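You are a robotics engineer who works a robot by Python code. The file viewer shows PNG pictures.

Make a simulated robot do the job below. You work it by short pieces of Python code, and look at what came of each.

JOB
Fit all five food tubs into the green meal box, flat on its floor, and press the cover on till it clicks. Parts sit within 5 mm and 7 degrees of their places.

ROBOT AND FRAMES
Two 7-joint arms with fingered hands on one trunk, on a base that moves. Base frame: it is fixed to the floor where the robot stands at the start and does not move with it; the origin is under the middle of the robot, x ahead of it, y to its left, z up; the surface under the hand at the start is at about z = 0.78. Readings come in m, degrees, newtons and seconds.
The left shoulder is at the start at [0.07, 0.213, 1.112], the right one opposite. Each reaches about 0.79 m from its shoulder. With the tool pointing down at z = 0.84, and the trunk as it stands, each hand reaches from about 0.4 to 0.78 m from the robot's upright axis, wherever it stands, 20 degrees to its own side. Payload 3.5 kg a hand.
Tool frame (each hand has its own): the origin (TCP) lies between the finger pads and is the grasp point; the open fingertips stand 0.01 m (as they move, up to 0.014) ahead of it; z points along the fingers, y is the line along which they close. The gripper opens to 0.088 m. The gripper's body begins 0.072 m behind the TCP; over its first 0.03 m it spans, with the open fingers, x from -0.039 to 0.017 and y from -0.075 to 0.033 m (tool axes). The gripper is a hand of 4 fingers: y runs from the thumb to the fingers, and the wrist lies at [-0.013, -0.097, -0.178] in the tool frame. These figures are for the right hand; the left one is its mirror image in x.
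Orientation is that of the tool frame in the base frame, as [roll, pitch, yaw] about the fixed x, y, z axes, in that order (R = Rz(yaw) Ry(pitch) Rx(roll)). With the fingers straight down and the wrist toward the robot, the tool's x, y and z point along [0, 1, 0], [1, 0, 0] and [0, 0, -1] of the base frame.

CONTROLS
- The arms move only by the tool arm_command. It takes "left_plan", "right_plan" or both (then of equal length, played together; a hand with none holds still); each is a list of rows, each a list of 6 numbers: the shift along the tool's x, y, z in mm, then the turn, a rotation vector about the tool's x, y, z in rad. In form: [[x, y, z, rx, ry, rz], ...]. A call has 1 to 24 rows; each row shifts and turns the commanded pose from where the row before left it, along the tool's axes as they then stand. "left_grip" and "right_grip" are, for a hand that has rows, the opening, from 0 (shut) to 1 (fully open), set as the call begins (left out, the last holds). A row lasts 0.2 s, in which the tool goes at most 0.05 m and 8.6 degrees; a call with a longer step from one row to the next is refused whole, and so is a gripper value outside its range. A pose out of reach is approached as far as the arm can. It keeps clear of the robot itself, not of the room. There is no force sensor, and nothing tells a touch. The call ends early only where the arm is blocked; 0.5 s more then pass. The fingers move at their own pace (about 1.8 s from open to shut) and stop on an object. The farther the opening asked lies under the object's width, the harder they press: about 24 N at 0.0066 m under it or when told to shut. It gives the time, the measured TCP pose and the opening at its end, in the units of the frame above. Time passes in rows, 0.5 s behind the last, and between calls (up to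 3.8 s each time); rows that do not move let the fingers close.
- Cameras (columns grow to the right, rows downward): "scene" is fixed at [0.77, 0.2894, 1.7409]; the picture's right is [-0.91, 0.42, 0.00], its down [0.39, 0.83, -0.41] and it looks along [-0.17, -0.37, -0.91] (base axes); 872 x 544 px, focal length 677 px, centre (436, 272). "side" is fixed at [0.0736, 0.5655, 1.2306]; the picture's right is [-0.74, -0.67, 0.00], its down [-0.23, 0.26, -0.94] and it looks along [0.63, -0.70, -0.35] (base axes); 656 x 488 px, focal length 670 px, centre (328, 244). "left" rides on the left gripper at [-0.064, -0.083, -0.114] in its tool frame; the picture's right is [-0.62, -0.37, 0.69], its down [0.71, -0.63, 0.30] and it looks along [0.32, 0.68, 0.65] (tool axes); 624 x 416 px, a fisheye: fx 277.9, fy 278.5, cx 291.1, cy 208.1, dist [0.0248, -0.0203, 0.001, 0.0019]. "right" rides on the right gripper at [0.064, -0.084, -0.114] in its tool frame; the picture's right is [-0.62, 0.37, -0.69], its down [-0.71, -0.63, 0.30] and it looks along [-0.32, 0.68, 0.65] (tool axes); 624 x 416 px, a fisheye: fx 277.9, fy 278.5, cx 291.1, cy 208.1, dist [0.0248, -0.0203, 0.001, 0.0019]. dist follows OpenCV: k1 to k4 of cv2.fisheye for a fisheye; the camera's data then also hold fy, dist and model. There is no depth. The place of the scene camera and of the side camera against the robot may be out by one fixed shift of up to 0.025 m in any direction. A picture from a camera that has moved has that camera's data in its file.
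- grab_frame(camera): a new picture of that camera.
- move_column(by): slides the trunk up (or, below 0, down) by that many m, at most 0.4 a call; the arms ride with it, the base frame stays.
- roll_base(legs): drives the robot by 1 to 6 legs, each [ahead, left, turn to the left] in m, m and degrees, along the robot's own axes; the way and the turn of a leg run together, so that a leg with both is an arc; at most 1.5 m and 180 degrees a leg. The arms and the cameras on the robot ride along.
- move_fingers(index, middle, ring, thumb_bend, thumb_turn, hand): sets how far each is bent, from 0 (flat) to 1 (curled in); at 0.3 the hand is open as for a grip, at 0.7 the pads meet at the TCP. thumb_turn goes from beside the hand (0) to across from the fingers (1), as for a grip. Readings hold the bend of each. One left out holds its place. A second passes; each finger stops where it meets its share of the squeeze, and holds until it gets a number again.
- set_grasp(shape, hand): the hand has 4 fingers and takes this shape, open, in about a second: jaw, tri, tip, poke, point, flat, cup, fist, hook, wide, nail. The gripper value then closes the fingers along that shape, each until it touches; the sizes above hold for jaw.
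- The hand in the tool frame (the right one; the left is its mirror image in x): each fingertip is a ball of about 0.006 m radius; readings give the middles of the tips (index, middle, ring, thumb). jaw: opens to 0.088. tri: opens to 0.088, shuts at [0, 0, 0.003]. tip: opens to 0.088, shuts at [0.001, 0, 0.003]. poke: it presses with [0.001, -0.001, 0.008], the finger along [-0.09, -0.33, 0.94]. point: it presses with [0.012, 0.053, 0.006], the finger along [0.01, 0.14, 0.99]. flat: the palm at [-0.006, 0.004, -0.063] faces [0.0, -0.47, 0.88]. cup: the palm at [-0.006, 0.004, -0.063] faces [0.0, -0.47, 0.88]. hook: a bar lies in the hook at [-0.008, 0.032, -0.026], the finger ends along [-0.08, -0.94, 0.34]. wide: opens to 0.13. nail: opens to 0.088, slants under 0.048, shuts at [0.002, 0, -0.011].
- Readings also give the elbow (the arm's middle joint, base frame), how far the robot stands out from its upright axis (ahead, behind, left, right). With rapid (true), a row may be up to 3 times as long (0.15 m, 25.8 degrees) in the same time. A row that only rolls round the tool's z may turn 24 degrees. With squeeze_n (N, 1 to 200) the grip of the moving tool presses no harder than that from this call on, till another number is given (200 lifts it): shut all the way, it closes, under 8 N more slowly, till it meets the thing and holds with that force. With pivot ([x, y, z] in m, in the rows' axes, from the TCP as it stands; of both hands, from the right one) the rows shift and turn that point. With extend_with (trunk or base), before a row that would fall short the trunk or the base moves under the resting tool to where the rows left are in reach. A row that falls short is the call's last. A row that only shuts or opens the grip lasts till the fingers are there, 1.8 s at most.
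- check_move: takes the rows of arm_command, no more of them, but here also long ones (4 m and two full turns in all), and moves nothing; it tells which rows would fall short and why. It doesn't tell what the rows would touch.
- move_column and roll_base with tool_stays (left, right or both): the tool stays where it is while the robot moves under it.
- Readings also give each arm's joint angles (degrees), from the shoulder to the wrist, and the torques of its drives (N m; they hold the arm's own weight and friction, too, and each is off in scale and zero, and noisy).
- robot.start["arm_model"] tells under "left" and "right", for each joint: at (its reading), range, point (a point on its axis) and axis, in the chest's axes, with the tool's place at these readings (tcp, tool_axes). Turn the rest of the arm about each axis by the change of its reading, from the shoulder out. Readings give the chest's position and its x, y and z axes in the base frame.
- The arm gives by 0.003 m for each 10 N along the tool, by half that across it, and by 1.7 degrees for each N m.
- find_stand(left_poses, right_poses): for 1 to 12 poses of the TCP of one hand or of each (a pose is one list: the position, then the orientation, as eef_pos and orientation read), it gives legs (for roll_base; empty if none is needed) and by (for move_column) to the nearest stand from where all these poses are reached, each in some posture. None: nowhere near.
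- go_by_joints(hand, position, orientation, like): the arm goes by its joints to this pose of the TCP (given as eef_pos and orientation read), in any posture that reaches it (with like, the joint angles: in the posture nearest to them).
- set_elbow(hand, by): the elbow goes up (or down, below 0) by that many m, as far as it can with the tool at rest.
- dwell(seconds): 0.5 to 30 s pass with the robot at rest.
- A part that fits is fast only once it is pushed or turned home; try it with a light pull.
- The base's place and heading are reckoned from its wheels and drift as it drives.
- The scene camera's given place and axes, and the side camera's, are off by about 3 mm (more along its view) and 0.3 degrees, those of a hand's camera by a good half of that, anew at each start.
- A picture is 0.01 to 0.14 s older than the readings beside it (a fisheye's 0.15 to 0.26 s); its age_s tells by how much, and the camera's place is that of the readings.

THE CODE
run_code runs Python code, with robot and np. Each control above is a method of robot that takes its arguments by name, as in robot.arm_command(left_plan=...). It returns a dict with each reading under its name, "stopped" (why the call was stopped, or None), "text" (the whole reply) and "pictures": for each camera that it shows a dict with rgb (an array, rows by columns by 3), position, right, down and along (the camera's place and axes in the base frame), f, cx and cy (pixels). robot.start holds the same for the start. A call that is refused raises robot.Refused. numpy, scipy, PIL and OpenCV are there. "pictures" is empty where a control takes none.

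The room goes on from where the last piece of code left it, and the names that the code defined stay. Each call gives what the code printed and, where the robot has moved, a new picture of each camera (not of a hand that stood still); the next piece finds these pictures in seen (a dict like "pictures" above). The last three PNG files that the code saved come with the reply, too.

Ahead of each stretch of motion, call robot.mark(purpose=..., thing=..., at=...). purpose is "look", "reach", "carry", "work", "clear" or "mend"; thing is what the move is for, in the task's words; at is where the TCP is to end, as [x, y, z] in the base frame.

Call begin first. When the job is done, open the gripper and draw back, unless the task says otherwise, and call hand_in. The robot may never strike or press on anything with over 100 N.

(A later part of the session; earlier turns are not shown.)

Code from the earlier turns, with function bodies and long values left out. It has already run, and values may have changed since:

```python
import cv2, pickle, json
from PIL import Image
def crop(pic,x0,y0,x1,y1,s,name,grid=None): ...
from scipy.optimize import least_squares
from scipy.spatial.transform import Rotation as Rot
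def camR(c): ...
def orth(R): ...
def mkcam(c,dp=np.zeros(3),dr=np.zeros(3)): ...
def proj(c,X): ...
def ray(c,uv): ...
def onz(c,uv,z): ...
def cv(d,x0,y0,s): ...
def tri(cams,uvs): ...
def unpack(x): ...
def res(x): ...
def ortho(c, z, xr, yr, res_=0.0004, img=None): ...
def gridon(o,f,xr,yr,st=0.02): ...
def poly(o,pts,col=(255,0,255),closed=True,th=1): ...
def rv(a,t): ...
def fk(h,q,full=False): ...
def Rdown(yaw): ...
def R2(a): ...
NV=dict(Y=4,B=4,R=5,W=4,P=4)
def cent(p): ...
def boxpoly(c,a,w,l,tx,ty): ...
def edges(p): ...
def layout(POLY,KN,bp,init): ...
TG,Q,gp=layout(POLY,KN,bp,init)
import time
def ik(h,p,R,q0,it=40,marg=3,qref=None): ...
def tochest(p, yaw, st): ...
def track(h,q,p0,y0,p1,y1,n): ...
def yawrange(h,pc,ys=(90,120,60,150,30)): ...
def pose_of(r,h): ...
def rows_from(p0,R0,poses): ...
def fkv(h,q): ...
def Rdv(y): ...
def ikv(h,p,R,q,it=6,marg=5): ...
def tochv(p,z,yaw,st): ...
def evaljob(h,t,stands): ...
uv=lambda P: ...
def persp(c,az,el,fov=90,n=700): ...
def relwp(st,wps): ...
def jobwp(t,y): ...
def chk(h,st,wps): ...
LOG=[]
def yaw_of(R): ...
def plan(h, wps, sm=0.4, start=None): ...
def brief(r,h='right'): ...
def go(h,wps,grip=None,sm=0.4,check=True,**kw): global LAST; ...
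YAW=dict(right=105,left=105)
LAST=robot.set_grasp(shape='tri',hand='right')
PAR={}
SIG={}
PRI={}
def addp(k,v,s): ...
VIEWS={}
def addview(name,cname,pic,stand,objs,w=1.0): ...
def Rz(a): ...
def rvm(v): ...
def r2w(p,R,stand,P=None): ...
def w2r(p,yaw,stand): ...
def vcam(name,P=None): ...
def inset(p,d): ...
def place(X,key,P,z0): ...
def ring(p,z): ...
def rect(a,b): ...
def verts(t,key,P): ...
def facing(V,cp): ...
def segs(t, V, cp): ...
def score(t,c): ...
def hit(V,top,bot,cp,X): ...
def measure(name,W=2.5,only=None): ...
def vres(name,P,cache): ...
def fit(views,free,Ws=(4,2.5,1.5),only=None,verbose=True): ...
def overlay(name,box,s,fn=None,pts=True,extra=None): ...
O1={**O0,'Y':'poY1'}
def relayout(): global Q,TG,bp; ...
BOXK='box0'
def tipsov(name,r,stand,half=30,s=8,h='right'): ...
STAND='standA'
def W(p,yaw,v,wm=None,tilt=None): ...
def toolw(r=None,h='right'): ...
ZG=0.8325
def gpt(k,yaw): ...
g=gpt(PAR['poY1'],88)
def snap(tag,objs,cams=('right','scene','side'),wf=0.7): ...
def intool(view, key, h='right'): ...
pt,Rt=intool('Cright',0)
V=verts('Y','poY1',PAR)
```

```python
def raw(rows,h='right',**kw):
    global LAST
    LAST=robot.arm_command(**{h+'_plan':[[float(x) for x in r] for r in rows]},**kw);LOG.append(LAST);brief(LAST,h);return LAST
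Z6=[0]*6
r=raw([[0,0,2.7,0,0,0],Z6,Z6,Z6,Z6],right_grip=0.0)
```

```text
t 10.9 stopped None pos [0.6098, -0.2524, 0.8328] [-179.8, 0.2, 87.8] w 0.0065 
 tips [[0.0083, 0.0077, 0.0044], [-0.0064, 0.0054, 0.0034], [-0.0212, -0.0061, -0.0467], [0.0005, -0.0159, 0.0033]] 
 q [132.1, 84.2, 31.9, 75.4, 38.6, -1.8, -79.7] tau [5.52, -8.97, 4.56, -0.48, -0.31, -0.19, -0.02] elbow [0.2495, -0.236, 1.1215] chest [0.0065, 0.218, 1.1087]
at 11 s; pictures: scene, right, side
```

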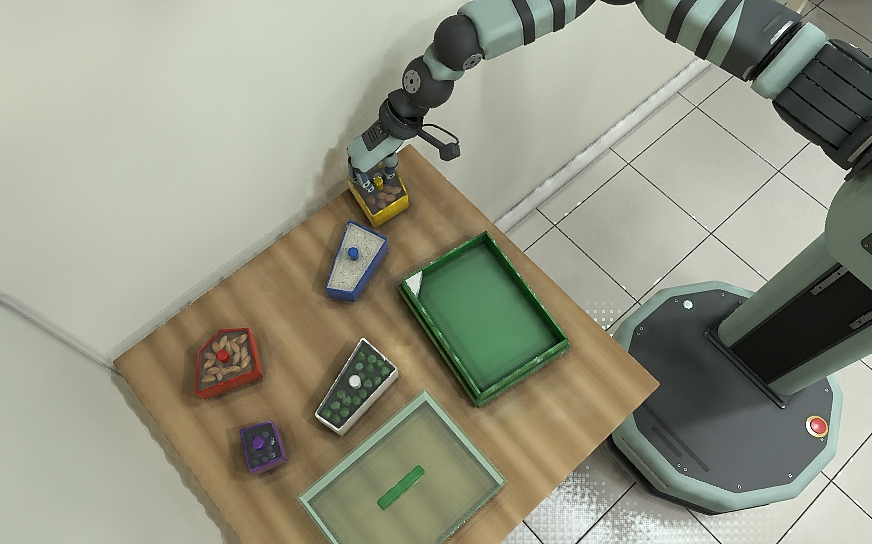

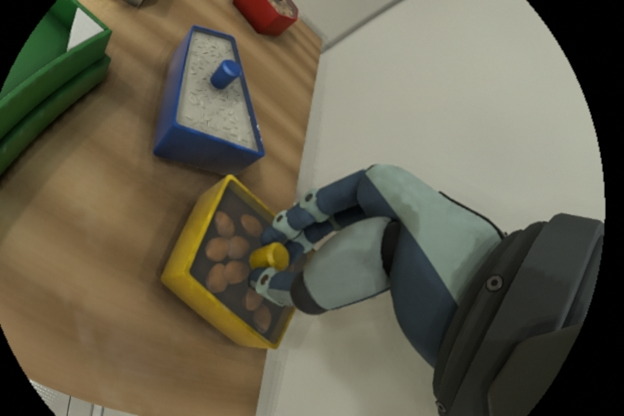

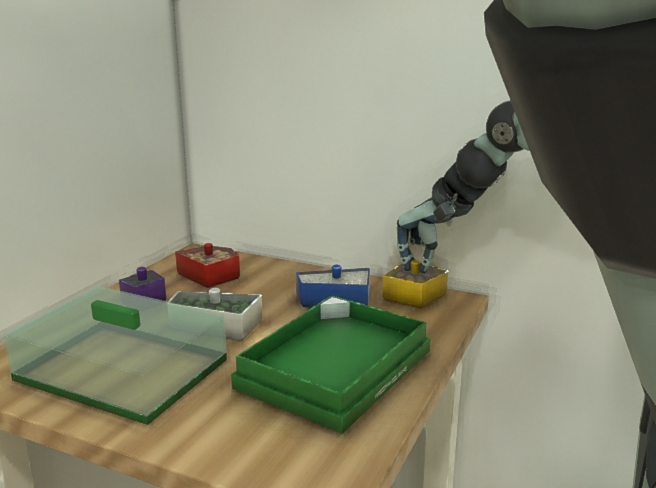

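```python
def newpose(key,p,yaw,sp=0.004,sa=0.06,st=0.04): addp(key,[p[0],p[1],yaw,p[2],0,0],[sp,sp,sa,sp,st,st])
def pose6(key):
    q=PAR[key];R=rvm(np.r_[q[4:6],0])@Rz(q[2]);return np.r_[q[:2],q[3]+0.04],R   # point = knob base (about)
def setpose6(key,p,R,**k):
    z=R[:,2];ax=np.cross([0,0,1],z);tl=ax/max(1e-9,np.linalg.norm(ax))*np.arccos(min(1,z[2]));Y=rvm(tl).T@R
    newpose(key,p-[0,0,0.04],np.arctan2(Y[1,0],Y[0,0]),**k);PAR[key][4:6]=tl[:2];PRI[key][4:6]=tl[:2]
def grip_rel(view,key,h='right'):
    pt,Rt=intool(view,key,h);p,R=pose6(key);return Rt.T@(p-pt),Rt.T@R
newpose('hY1',[*PAR['poY1'][:2],PAR['zt'][0]],PAR['poY1'][2])
vs=snap('D',{**O1,'Y':'hY1'})
fit(vs,['n_Dright','hY1'],Ws=(4,2.5,1.5));print(PAR['n_Dright']*1000,PAR['hY1'],np.degrees(PAR['hY1'][[2,4,5]]))
REL=grip_rel('Dright','hY1');print(REL[0]*1000)
def tool_for(pk,yawt,REL):
    # tool pose (world) that puts the held thing level at knob base pk and yaw yawt
    Rt=Rz(np.radians(yawt))@REL[1].T;return np.array(pk)-Rt@REL[0],Rt
def WP(pR,v,wm=None,near=None,h='right'):
    p,R=pR;y=yaw_of(R);y+=360*np.round(((YAW[h] if near is None else near)-y)/360);return W(p,y,v,wm,Rot.from_matrix(R@Rdown(yaw_of(R)).T).as_rotvec())
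def bx(dx,dy): return R2(np.degrees(PAR[BOXK][2]))@np.array([dx,dy])
ZT=PAR['zt'][0];ZRIM=ZT+PAR['box'][3];ZFL=ZT+PAR['box'][6]
tg=tool_for([*(TG['Y'][:2]+bx(0.003,-0.003)),ZRIM+0.04+0.010],TG['Y'][2],REL);print(tg[0],yaw_of(tg[1]))
p,R=toolw()
robot.mark(purpose='carry',thing='yellow food tub',at=[*map(float,tg[0][:2]),0.856])
r=go('right',[W(p+[-0.003,0.003,0.03],88,0.08),W(p+[-0.015,0.03,0.085],84,0.12),WP((tg[0]+[0,0,0.025],tg[1]),0.14),WP(tg,0.05)])
```

```text
{'Dright': (206, 0.25), 'Dscene': (551, 0.13), 'Dside': (510, 0.16)}
[-0.2786  0.6405  0.6422  2.357  -0.1571 -0.2584] [ 0.6075 -0.2504 -0.0479  0.7797  0.0146  0.0083] [-2.7428  0.8376  0.4754]
[ 0.7334 -1.7016 13.6022]
[0.514  0.059  0.8898] 8.453011692919185
t 15.9 stopped None pos [0.5121, 0.0578, 0.8877] [179.4, 1.0, 8.3] w 0.0 
 tips [[0.009, 0.0082, 0.005], [-0.0082, -0.0047, -0.0017], [-0.0211, -0.003, -0.0547], [-0.0006, -0.0076, 0.0009]] 
 q [129.5, 7.9, 26.8, 105.6, 69.8, -24.0, 77.4] tau [14.47, 0.05, 1.25, -2.21, 1.0, 0.17, -0.06] elbow [0.3666, 0.0649, 1.2803] chest [0.0077, 0.2205, 1.112]
at 16 s; pictures: scene, right, side
```

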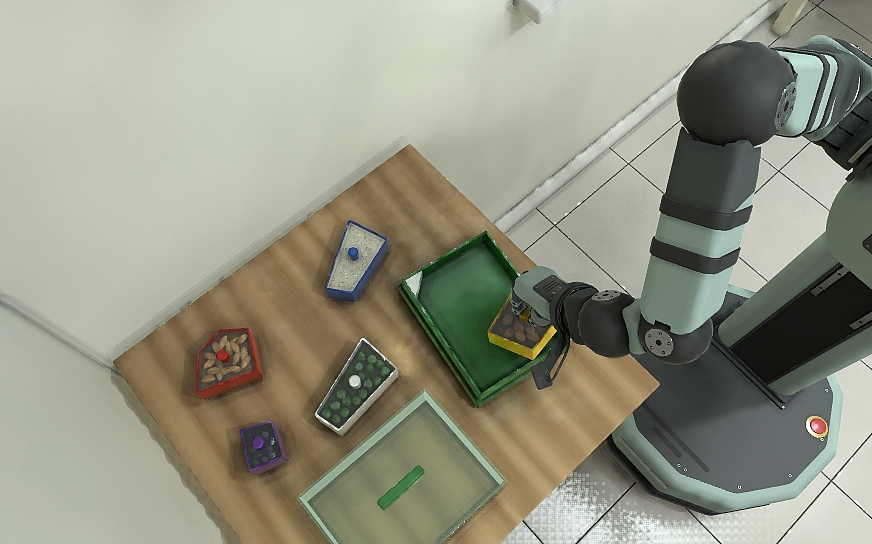

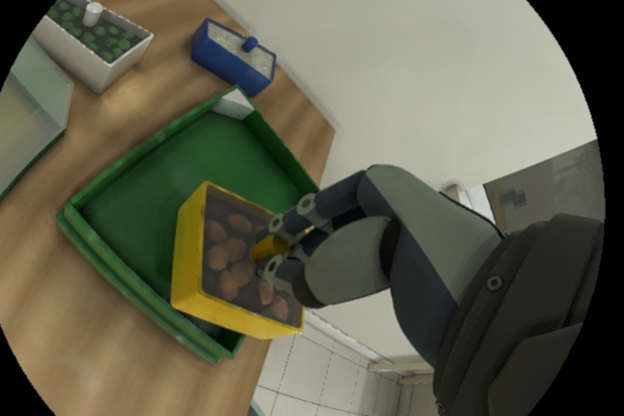

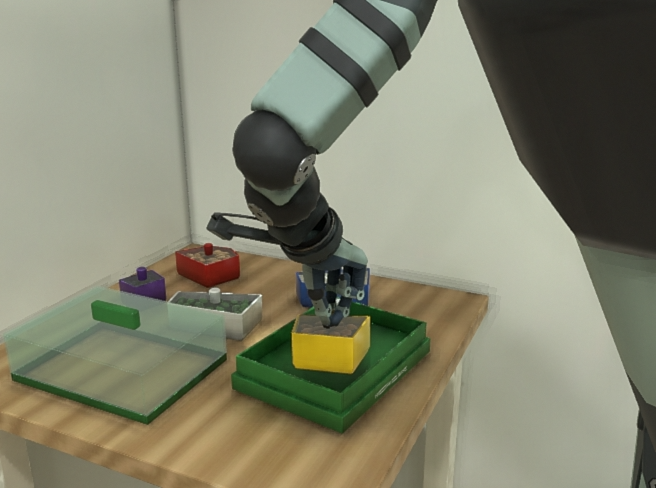

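```python
def initpose(key,t,pts,vlist):
    # pts: {view:[(ring,i,(u,v))]}
    def f(x):
        P=dict(PAR);P[key]=x;V=verts(t,key,P);return np.concatenate([(proj(vcam(v),V[a][i] if i is not None else V[a].mean(0))[0]-u) for v in pts for a,i,u in pts[v]]+[(x-PAR[key])*3])
    s=least_squares(f,PAR[key],x_scale=0.01);PAR[key]=s.x;PRI[key]=s.x.copy();print(np.round(s.fun,1))
p,R=toolw();setpose6('hY2',p+R@REL[0],R@REL[1])
vs=snap('E',{**O1,'Y':'hY2'})
a=overlay('Eright',(140,150,340,360),4,None,False);b=crop(seen['right'],140,150,340,360,4,None,10)
Image.fromarray(np.hstack([a,b])).save('a.png')
Image.fromarray(np.hstack([crop(seen['scene'],470,270,580,380,7,None,10),crop(seen['side'],275,275,385,385,7,None,10)])).save('b.png')
```

```text
at 16 s; pictures: a.png, b.png
```

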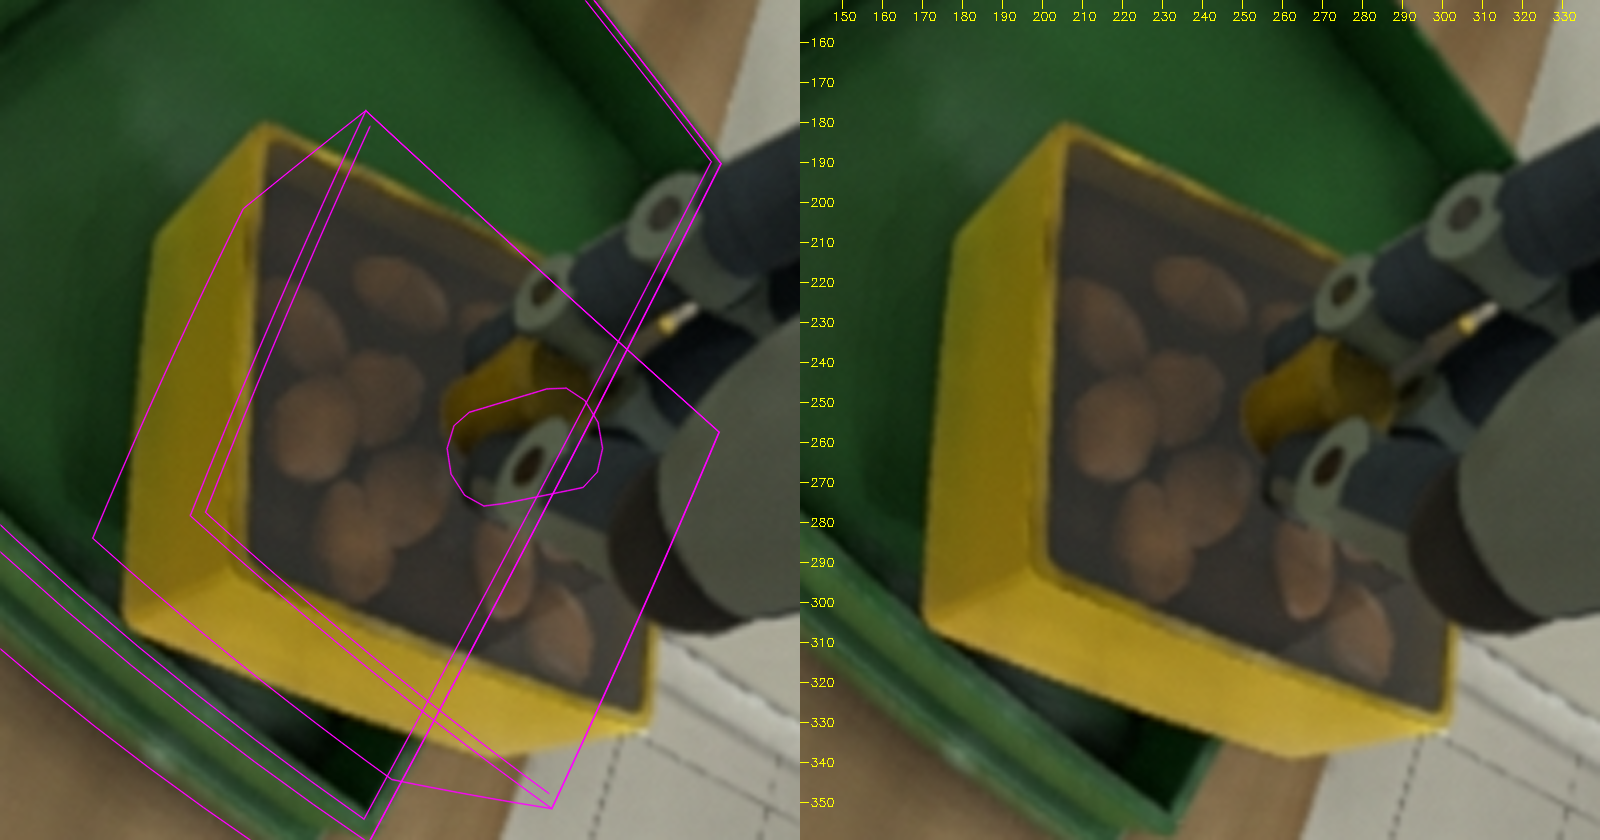

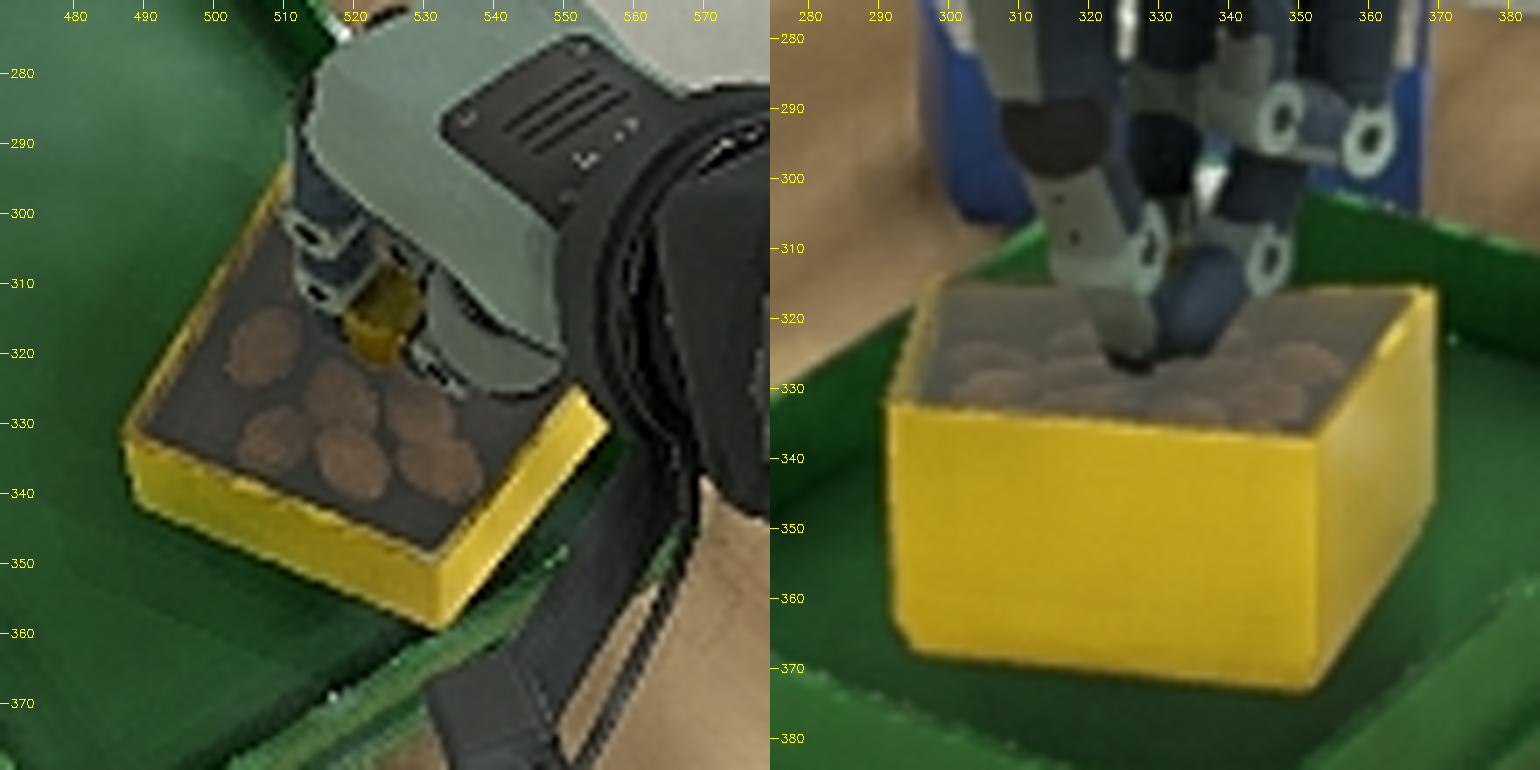

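```python
initpose('hY2','Y',{'Eright':[('top',3,(206,180.5)),('top',2,(197.5,292)),('top',1,(302,332)),('bot',2,(171,306)),('bot',3,(178,209))],'Escene':[('top',3,(487,332)),('top',2,(532,349.5))],'Eside':[('top',2,(291,332)),('top',1,(352.5,337)),('top',0,(369.5,315.5))]},vs)
fit(vs,['n_Eright','hY2'],Ws=(3,2,1.5));print(PAR['n_Eright']*1000,PAR['hY2'],np.degrees(PAR['hY2'][[2,4,5]]))
REL=grip_rel('Eright','hY2');print(REL[0]*1000)
a=overlay('Eright',(40,70,340,380),3,'a.png')
Image.fromarray(np.hstack([overlay('Escene',(470,270,580,380),7),overlay('Eside',(275,275,385,385),7)])).save('b.png')
```

```text
[-1.1 -2.3  0.4  1.1 -0.   0.2 -0.3 -0.8  0.6  2.  -0.9 -1.2  0.2  0.3  0.7 -0.1 -0.5  0.3  0.5  0.1  0.  -0.   0.9  0.   0.3  0.3]
{'Eright': (287, 0.21), 'Escene': (516, 0.12), 'Eside': (444, 0.16)}
[-0.2382  1.6715  0.2086 -0.3323  0.3312  3.1143] [ 0.5168  0.0586 -1.1455  0.8349  0.1167  0.1076] [-65.6297   6.685    6.1672]
[ 5.1529  1.5935 12.9929]
at 16 s; pictures: a.png, b.png
```

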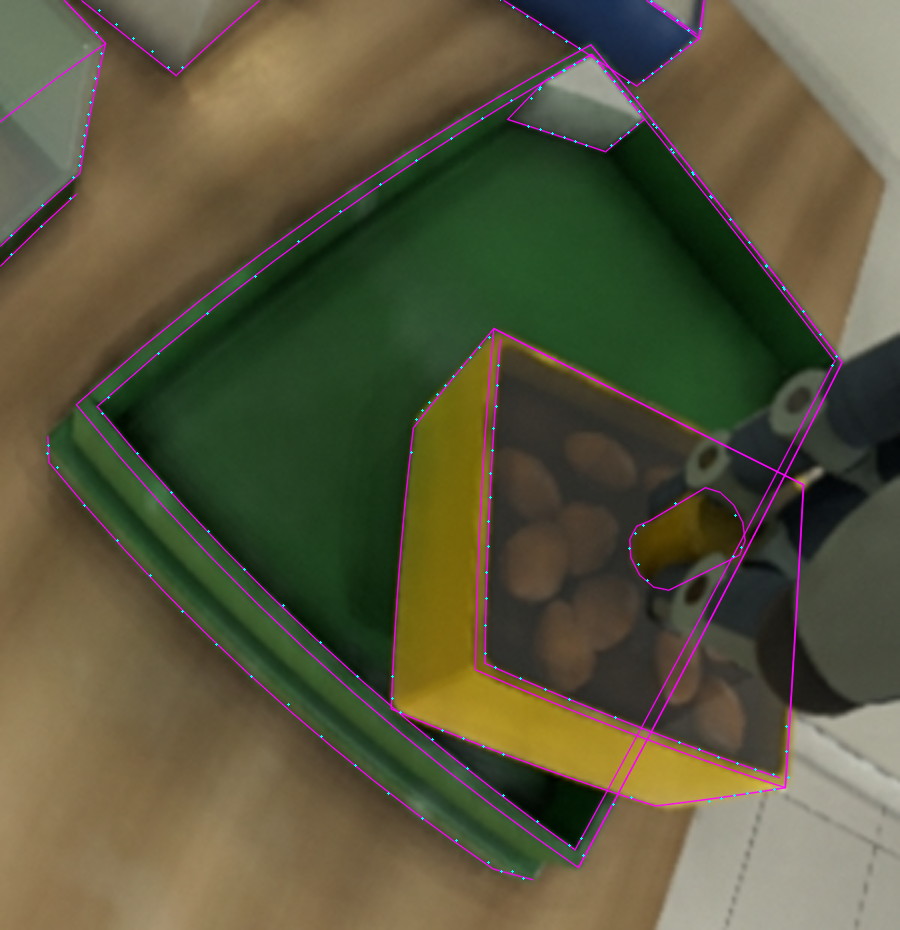

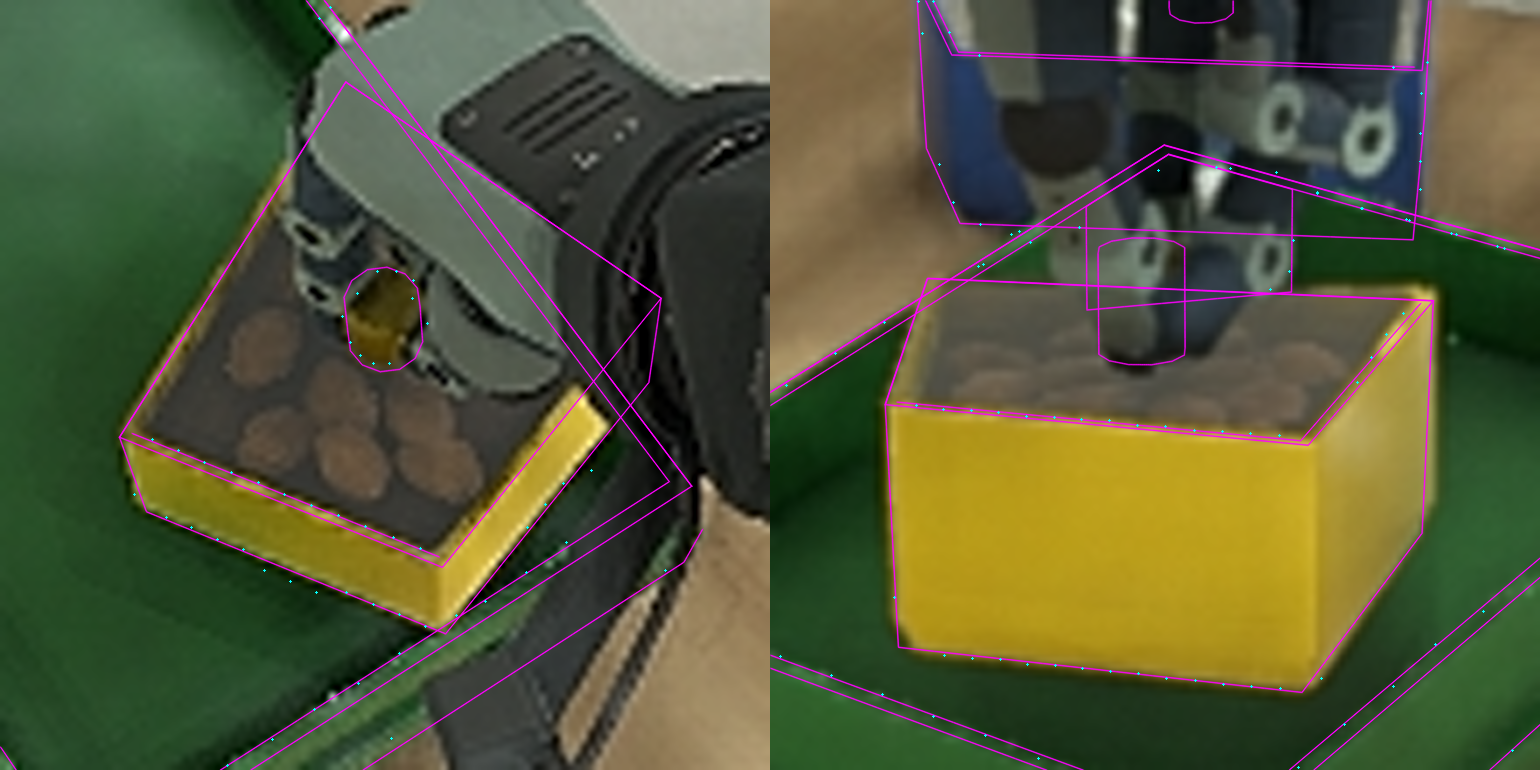

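```python
_verts0=verts;_segs0=segs
addp('cham',[0.005],[0.001]);PAR['tub'][1]=0.0025;PRI['tub'][1]=0.0025
def verts(t,key,P):
    V=_verts0(t,key,P)
    if t in NV:
        h=P['tub'][0];V['mid']=V['top']+(V['kb'].mean(0)-V['kt'].mean(0))*(h-P['cham'][0])/P['tub'][3]
    return V
def facing3(T,B,cp):
    e=np.roll(T,-1,0)-T;n=np.cross(T-B,e);n/=np.linalg.norm(n,axis=1)[:,None];d=cp-(T+e/2);return (d*n).sum(1)/np.linalg.norm(d,axis=1)
def segs(t,V,cp):
    if t not in NV: return _segs0(t,V,cp)
    out=[];f=facing3(V['top'],V['mid'],cp);fc=facing3(V['mid'],V['bot'],cp);n=len(f)
    for i in range(n):
        j=(i+1)%n
        if f[i]<0: out.append(('top',i,'top',j,'s'))
        else: k='bot' if fc[i]>0 else 'mid';out.append((k,i,k,j,'s'))
        if f[i]*f[j]<0: out.append(('top',j,'mid',j,'s'))
        if f[i]>0.1: out.append(('inn',i,'inn',j,'i'))
    return out+[s for s in _segs0(t,V,cp) if s[0] in('kt','kb')]
def score(t,c):
    c=c+6;s=c.sum(-1);r,g,b=c[...,0]/s,c[...,1]/s,c[...,2]/s
    return dict(Y=np.minimum((g-b-0.15)*5,(r-g+0.02)*10),B=(b-r-0.06)*5,R=(r-g-0.2)*5,W=np.minimum((0.09-np.abs(r-b)-np.abs(g-(r+b)/2))*12,(s/3-70)/60),P=((r+b)/2-g-0.04)*10,G=(g-r-0.05)*6,C=(g-r-0.05)*6)[t]
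SIG['hY2'][4:]=0.1
t0=time.time();sd=fit(list(VIEWS),[k for k in PAR if k!='stand0'],Ws=(2,1.5));print(time.time()-t0)
for k in ['cam_right','standA','zt','tub','cham','box0','box']+[k for k in PAR if k[:2]=='n_']: print(k,PAR[k]*1000)
print(PAR['hY2'],np.degrees(PAR['hY2'][[2,4,5]]),sd['hY2']*1000);relayout()
a=overlay('Eright',(140,150,340,360),4,'a.png')
Image.fromarray(np.hstack([overlay('Escene',(470,270,580,380),7),overlay('Eside',(275,275,385,385),7)])).save('b.png')
```

```text
{'0scene': (575, 0.2), '0side': (525, 0.22), '0right': (411, 0.25), '0left': (412, 0.18), 'Aright': (293, 0.21), 'Bright': (268, 0.2), 'Bscene': (558, 0.14), 'Bside': (525, 0.18), 'Cright': (235, 0.17), 'Cscene': (548, 0.14), 'Cside': (520, 0.16), 'Dright': (231, 0.17), 'Dscene': (557, 0.15), 'Dside': (519, 0.17), 'Eright': (319, 0.19), 'Escene': (536, 0.14), 'Eside': (478, 0.17)}
30.87453031539917
cam_right [-0.8977  2.3136 -2.1578  1.6734  2.0061  1.3934]
standA [-0.1115 -0.1312  1.7121]
zt [779.6793]
tub [41.6971  1.6447  1.1559 17.2775  7.2648]
cham [2.8392]
box0 [551.1106   6.0773 134.2578]
box [ 75.534  103.4538   3.2635  46.5008   4.7611  22.7356  23.7555  30.0195  29.6273  46.6803]
n_0right [-0.163   0.0598  0.3543  1.5029 -1.4429  0.1314]
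n_0left [ 0.1416 -0.0596  0.0306 -1.9249 -0.963   0.241 ]
n_Aright [ 0.047  -0.9562 -0.3992 -2.7603  0.9311 -1.963 ]
n_Bright [-0.0157  0.4937 -0.8559 -0.2048 -0.1175  1.3179]
n_Cright [ 0.2589  0.0175  0.8146 -0.2378 -1.3571 -0.7688]
n_Dright [-0.2492  0.3302  0.4066  0.941   0.3391 -1.0766]
n_Eright [-0.042   0.1135 -0.3064 -0.2574 -0.5314  2.2144]
[ 0.5168  0.0582 -1.1461  0.8347  0.1094  0.1064] [-65.6672   6.2659   6.0946] [0.8522 0.9178 7.0933 1.0895 4.2974 3.9447]
{'Y': array([  0.5116,   0.063 , -82.2292]), 'B': array([   0.5864,    0.0593, -118.7889]), 'R': array([ 0.5898, -0.044 , 28.4363]), 'W': array([ 0.5148, -0.0435, 74.5094]), 'P': array([   0.5521,    0.0073, -154.7351])}
[2.7285 2.5024 1.7473 2.4485 2.0653 2.1106 2.3589 1.7845 2.4335 1.8052 1.9268 2.2705 2.0454 1.9135 2.2075 1.95  ] [2.0864 1.2783 2.5985 2.3199 1.9472 2.0922 1.8333 1.9785 1.9812 1.6983 1.6201 1.9591 2.126  1.7371 2.2581 2.4474 1.7168 1.4693]
at 16 s; pictures: a.png, b.png
```

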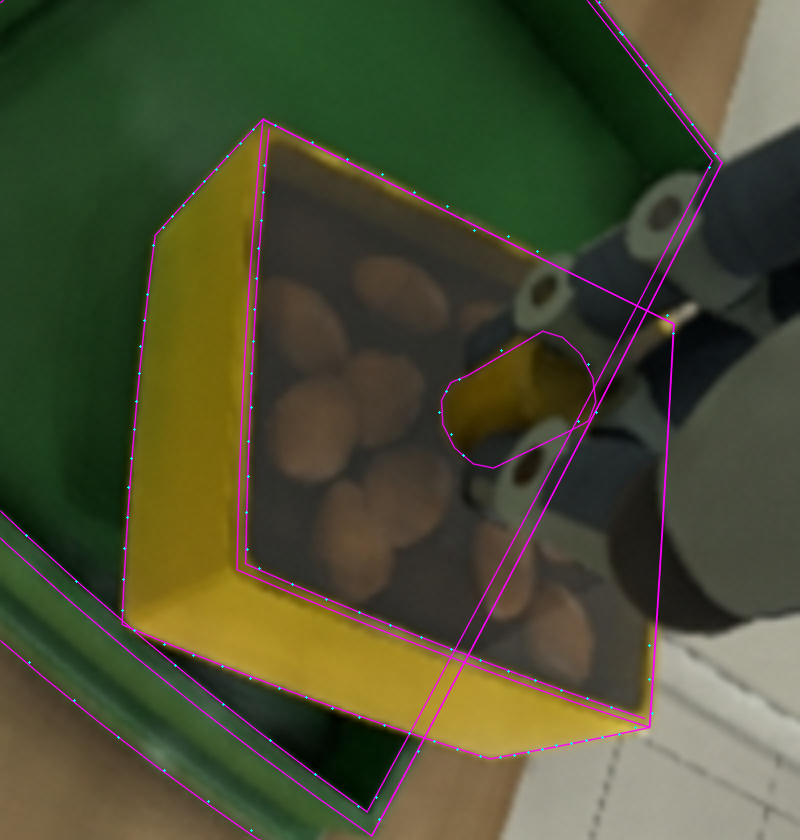

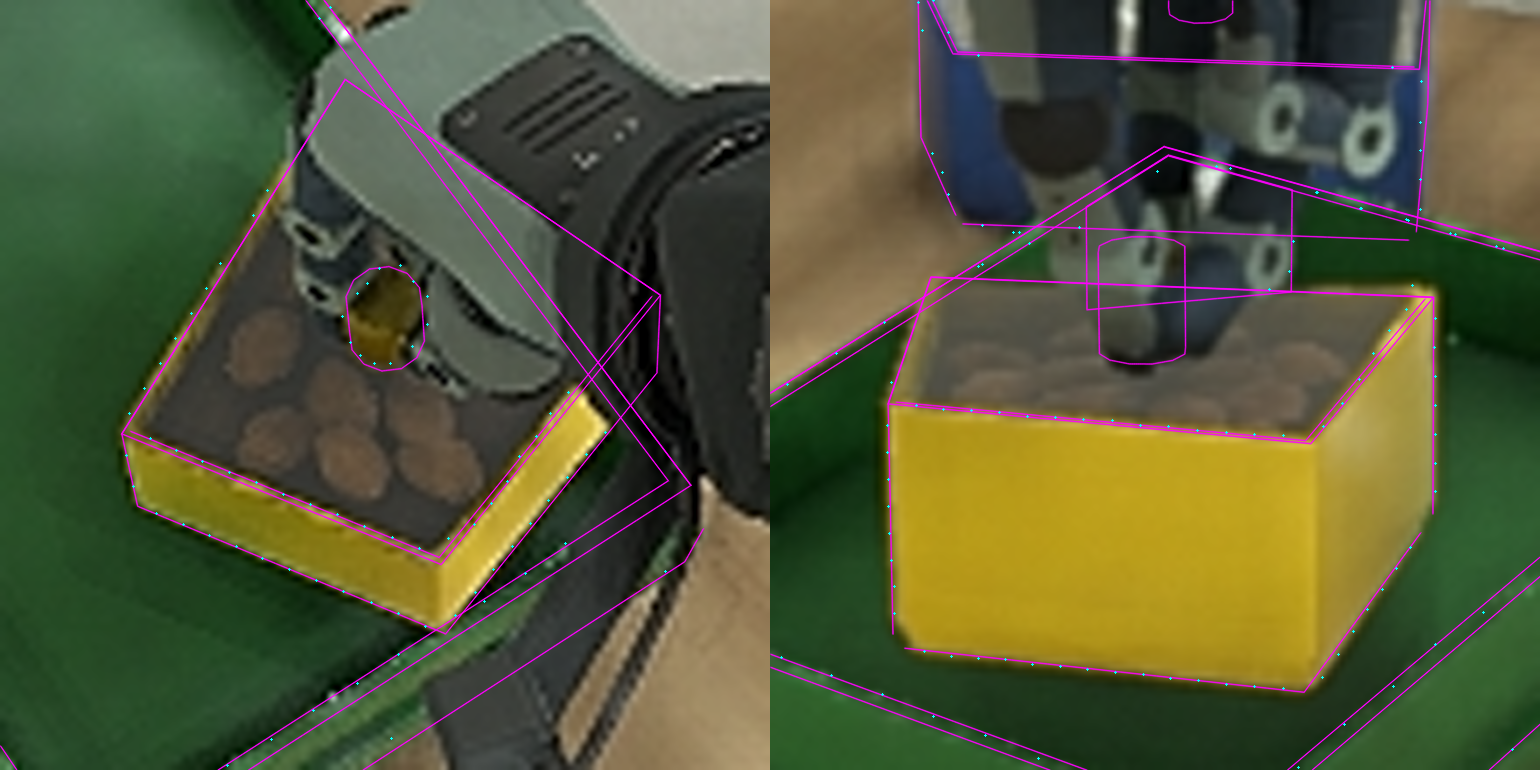

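```python
def fresh(cams=('right','scene','side')):
    for c in cams: seen[c]=robot.grab_frame(camera=c)['pictures'][c]
def cmpfit(key,groups):
    keep=PAR[key].copy()
    for g in groups:
        sd=fit(g,[key],Ws=(3,2,1.5),verbose=False,only=key[1]);print(g,PAR[key][[0,1,3]],np.degrees(PAR[key][[2,4,5]]));PAR[key]=keep.copy()
fresh();vs=snap('F',{**O1,'Y':'hY2'});PAR['n_Fright']=PAR['n_Eright'].copy()
print([seen[c]['age_s'] for c in('right','scene','side')])
cmpfit('hY2',[['Eright'],['Escene','Eside'],['Fright'],['Fscene','Fside']])
```

```text
[0.21, 0.025, 0.035]
['Eright'] [0.517  0.0585 0.8353] [-65.5903   6.2469   6.1335]
['Escene', 'Eside'] [0.5169 0.0578 0.8345] [-65.7066   5.7304   6.0696]
['Fright'] [0.517  0.0585 0.8354] [-65.5925   6.2282   6.1526]
['Fscene', 'Fside'] [0.5169 0.0578 0.8346] [-65.6798   5.6248   6.0612]
at 16 s; pictures: none, as the robot has not moved
```

```python
ZT=PAR['zt'][0];ZRIM=ZT+PAR['box'][3];ZFL=ZT+PAR['box'][6]
REL=grip_rel('Eright','hY2')
t1=tool_for([*(TG['Y'][:2]+bx(0.006,-0.006)),ZRIM+0.04+0.009],TG['Y'][2],REL)
t2=tool_for([*(TG['Y'][:2]+bx(0.005,-0.005)),ZFL+0.04+0.009],TG['Y'][2],REL);print(t1[0],t2[0],yaw_of(t2[1]))
robot.mark(purpose='carry',thing='yellow food tub',at=[*map(float,t2[0][:2]),0.856])
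r=go('right',[WP(t1,0.05,20),WP(t2,0.035)])
def hold(tag,t,objs,key,hint=None):
    global REL
    p,R=toolw();setpose6(key,p+R@REL[0],R@REL[1],st=0.1)
    vs=snap(tag,{**objs,t:key})
    fit(['%sright'%tag],['n_%sright'%tag],Ws=(3,2),only=[k for k in objs if k!=t],verbose=False)
    fit(vs,[key],Ws=(8,5,3),only=t,verbose=False)
    fit(vs,['n_%sright'%tag,key],Ws=(2,1.5));REL=grip_rel(tag+'right',key)
    report(t,key);print('n',PAR['n_%sright'%tag]*1000,'rel',REL[0]*1000)
def report(t,key):
    q=PAR[key];d=R2(-np.degrees(PAR[BOXK][2]))@(q[:2]-TG[t][:2])*1000
    print(t,'off target (box axes, mm)',d.round(1),'yaw',round((np.degrees(q[2])-TG[t][2]+180)%360-180,2),*(('above floor',round((q[3]-ZFL)*1000,1),'tilt',np.degrees(q[4:]).round(2)) if len(q)>3 else ()))
def show(tag,t,fn='a.png'):
    key=VIEWS[tag+'scene']['objs'][t];X=verts(t,key,PAR)['top'].mean(0);ims=[]
    for c,half,s in(('right',130,3),('scene',65,6),('side',65,6)):
        m=np.round(proj(vcam(tag+c),X)[0]).astype(int);H,Wd=VIEWS[tag+c]['img'].shape[:2];x0=int(np.clip(m[0]-half,0,Wd-2*half));y0=int(np.clip(m[1]-half,0,H-2*half))
        ims.append(overlay(tag+c,(x0,y0,x0+2*half,y0+2*half),s))
    Image.fromarray(np.hstack(ims)).save(fn)
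```

```text
[0.5134 0.0611 0.8873] [0.5123 0.0619 0.8645] -8.120046866204131
t 18.1 stopped None pos [0.5122, 0.0617, 0.8653] [172.6, -4.1, -8.0] w 0.0 
 tips [[0.009, 0.0082, 0.005], [-0.0082, -0.0082, -0.0046], [-0.0211, -0.003, -0.0547], [0.002, -0.0081, 0.0023]] 
 q [122.1, -3.0, 20.8, 95.9, 69.3, -35.0, 92.6] tau [15.0, 0.47, 0.45, -2.49, 1.17, 0.07, 0.03] elbow [0.3754, 0.1233, 1.2458] chest [0.0078, 0.2207, 1.1121]
at 18 s; pictures: scene, right, side
```

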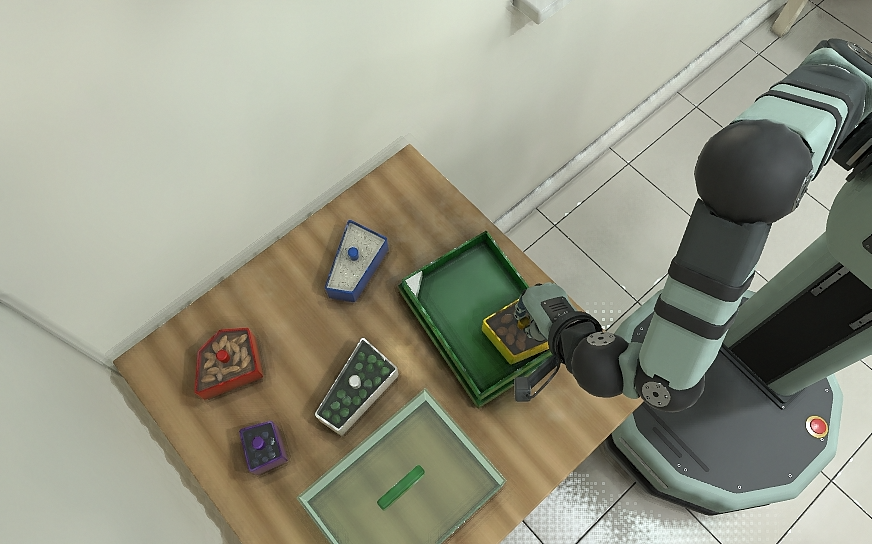

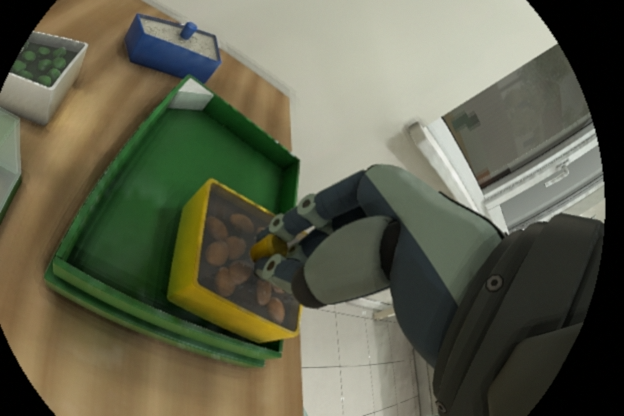

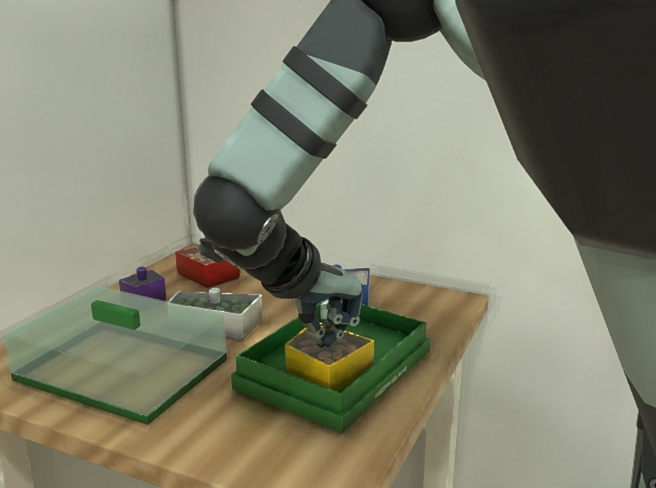

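```python
hold('G','Y',O1,'hY3');show('G','Y')
```

```text
{'Gright': (261, 0.24), 'Gscene': (515, 0.14), 'Gside': (422, 0.16)}
Y off target (box axes, mm) [ 6.6 -5.5] yaw -5.16 above floor 9.6 tilt [ 0.86 -0.74]
n [ 0.4968 -0.2615  0.8881 -3.1905 -3.6136  0.4642] rel [ 4.9823  0.7081 13.8138]
at 18 s; pictures: none, as the robot has not moved
```

```python
t1=tool_for([*(TG['Y'][:2]+bx(0.003,-0.003)),ZFL+0.04+0.003],TG['Y'][2],REL)
t2=tool_for([*(TG['Y'][:2]+bx(-0.0005,0.0005)),ZFL+0.04+0.0015],TG['Y'][2],REL)
t3=tool_for([*(TG['Y'][:2]+bx(-0.0005,0.0005)),ZFL+0.04-0.0005],TG['Y'][2],REL)
r=go('right',[WP(t1,0.025,15),WP(t2,0.02),WP(t3,0.012)],sm=0.25)
```

```text
t 19.4 stopped None pos [0.5066, 0.0643, 0.8574] [171.4, -3.7, -2.7] w 0.0 
 tips [[0.009, 0.0077, 0.0055], [-0.0082, -0.0082, -0.0046], [-0.0211, -0.003, -0.0547], [0.0026, -0.0093, 0.0017]] 
 q [121.9, -4.1, 21.5, 99.2, 68.4, -31.2, 92.9] tau [13.74, 1.17, 1.58, -1.22, 0.4, -0.52, -0.04] elbow [0.3729, 0.1288, 1.2438] chest [0.0079, 0.2203, 1.1122]
at 19 s; pictures: scene, right, side
```

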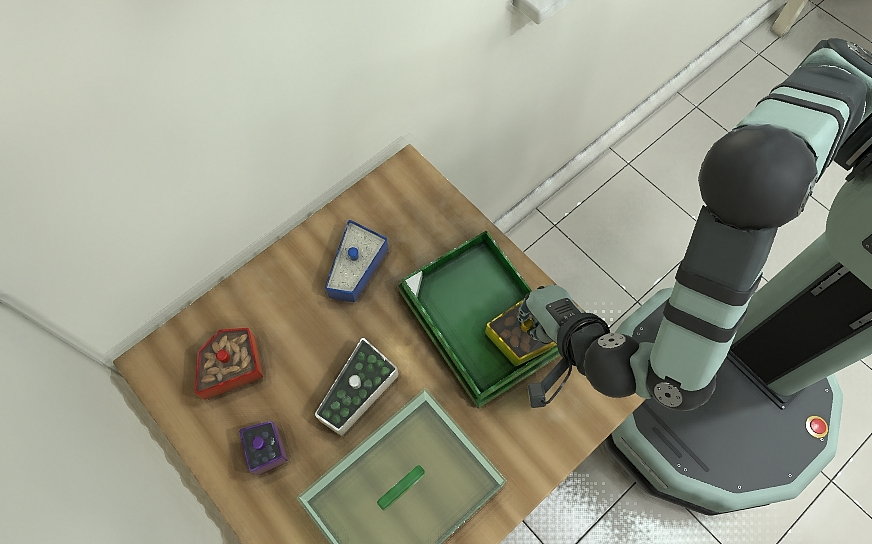

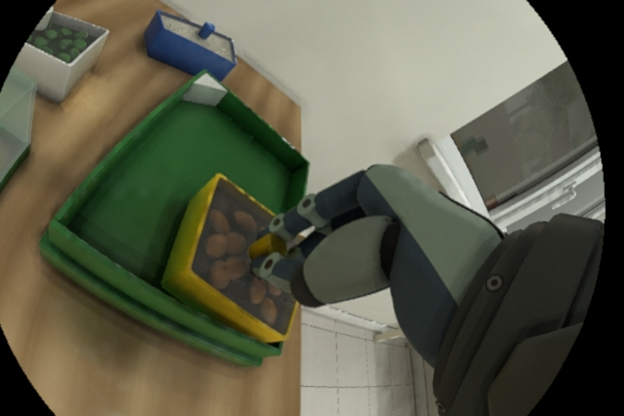

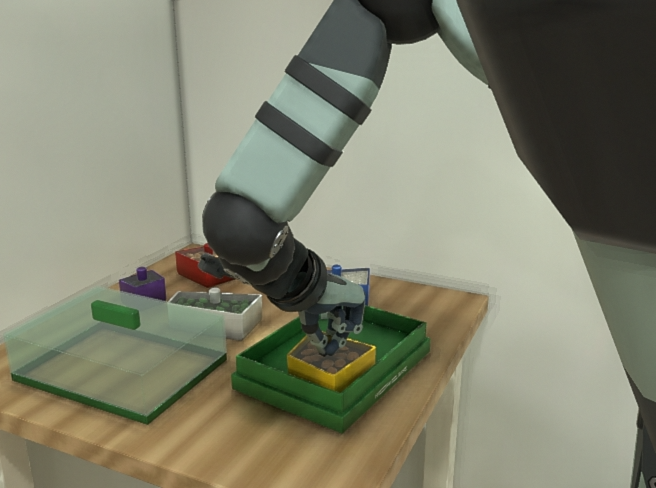

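```python
hold('H','Y',O1,'hY4');show('H','Y')
```

```text
{'Hright': (258, 0.18), 'Hscene': (520, 0.13), 'Hside': (409, 0.15)}
Y off target (box axes, mm) [ 2.6 -2.2] yaw -6.9 above floor 1.5 tilt [-2.6  -1.03]
n [ 1.2964 -0.8324  0.5609 -3.1433 -3.5915  1.6339] rel [ 5.0399  0.1772 13.7222]
at 19 s; pictures: none, as the robot has not moved
```

```python
robot.mark(purpose='mend',thing='yellow food tub',at=[0.512,0.062,0.856])
r=raw([Z6,Z6,Z6],right_grip=0.33)
```

```text
t 21.5 stopped None pos [0.5057, 0.0669, 0.8601] [171.6, -4.0, -3.0] w 0.0352 
 tips [[0.0076, 0.0196, 0.0033], [-0.0073, 0.0206, 0.0029], [-0.0212, -0.0063, -0.0464], [-0.0014, -0.0267, 0.0013]] 
 q [122.2, -4.0, 21.7, 99.4, 68.4, -31.2, 93.1] tau [11.55, 1.56, 1.53, -1.1, -0.24, -0.24, -0.16] elbow [0.3754, 0.1268, 1.2475] chest [0.0059, 0.2202, 1.1121]
at 22 s; pictures: scene, right, side
```

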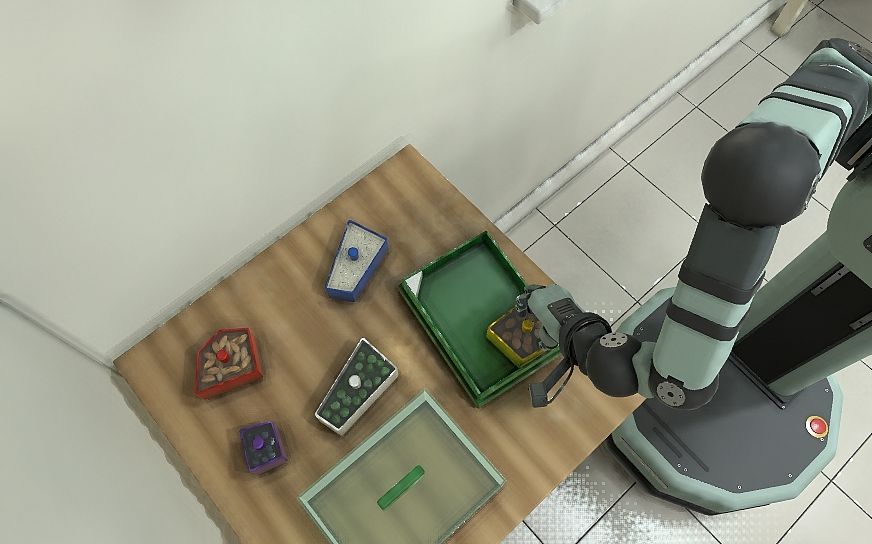

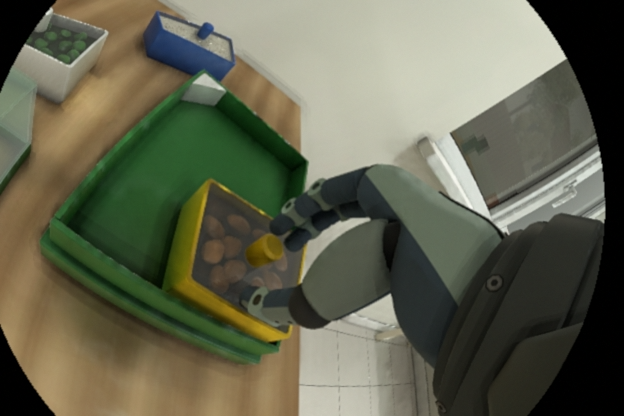

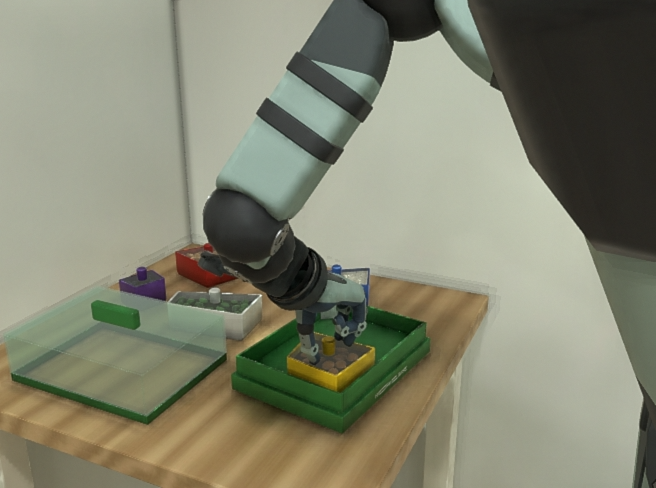

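```python
def rest(tag,t,objs,key,guess,extra=()):
    addp(key,guess,[0.004,0.004,0.08]);vs=snap(tag,{**objs,t:key})
    fit(['%sright'%tag],['n_%sright'%tag],Ws=(3,2),only=[k for k in objs if k!=t],verbose=False)
    fit(vs,[key],Ws=(8,5,3),only=t,verbose=False)
    fit(vs,['n_%sright'%tag,key,*extra],Ws=(2,1.5));report(t,key);print('n',PAR['n_%sright'%tag]*1000)
addp('box1',PAR['box0'],[0.003,0.003,0.02])
rest('I','Y',{**O1,'G':'box1'},'inY1',PAR['hY4'][:3],['box1']);show('I','Y');print((PAR['box1']-PAR['box0'])*1000)
```

```text
{'Iright': (263, 0.27), 'Iscene': (517, 0.13), 'Iside': (421, 0.17)}
Y off target (box axes, mm) [ 1.5 -0.3] yaw -2.98
n [ 0.0738 -1.7865  0.1841 -1.3774 -1.3652  0.122 ]
[ 0.0005  0.2299 -0.7487]
at 22 s; pictures: none, as the robot has not moved
```

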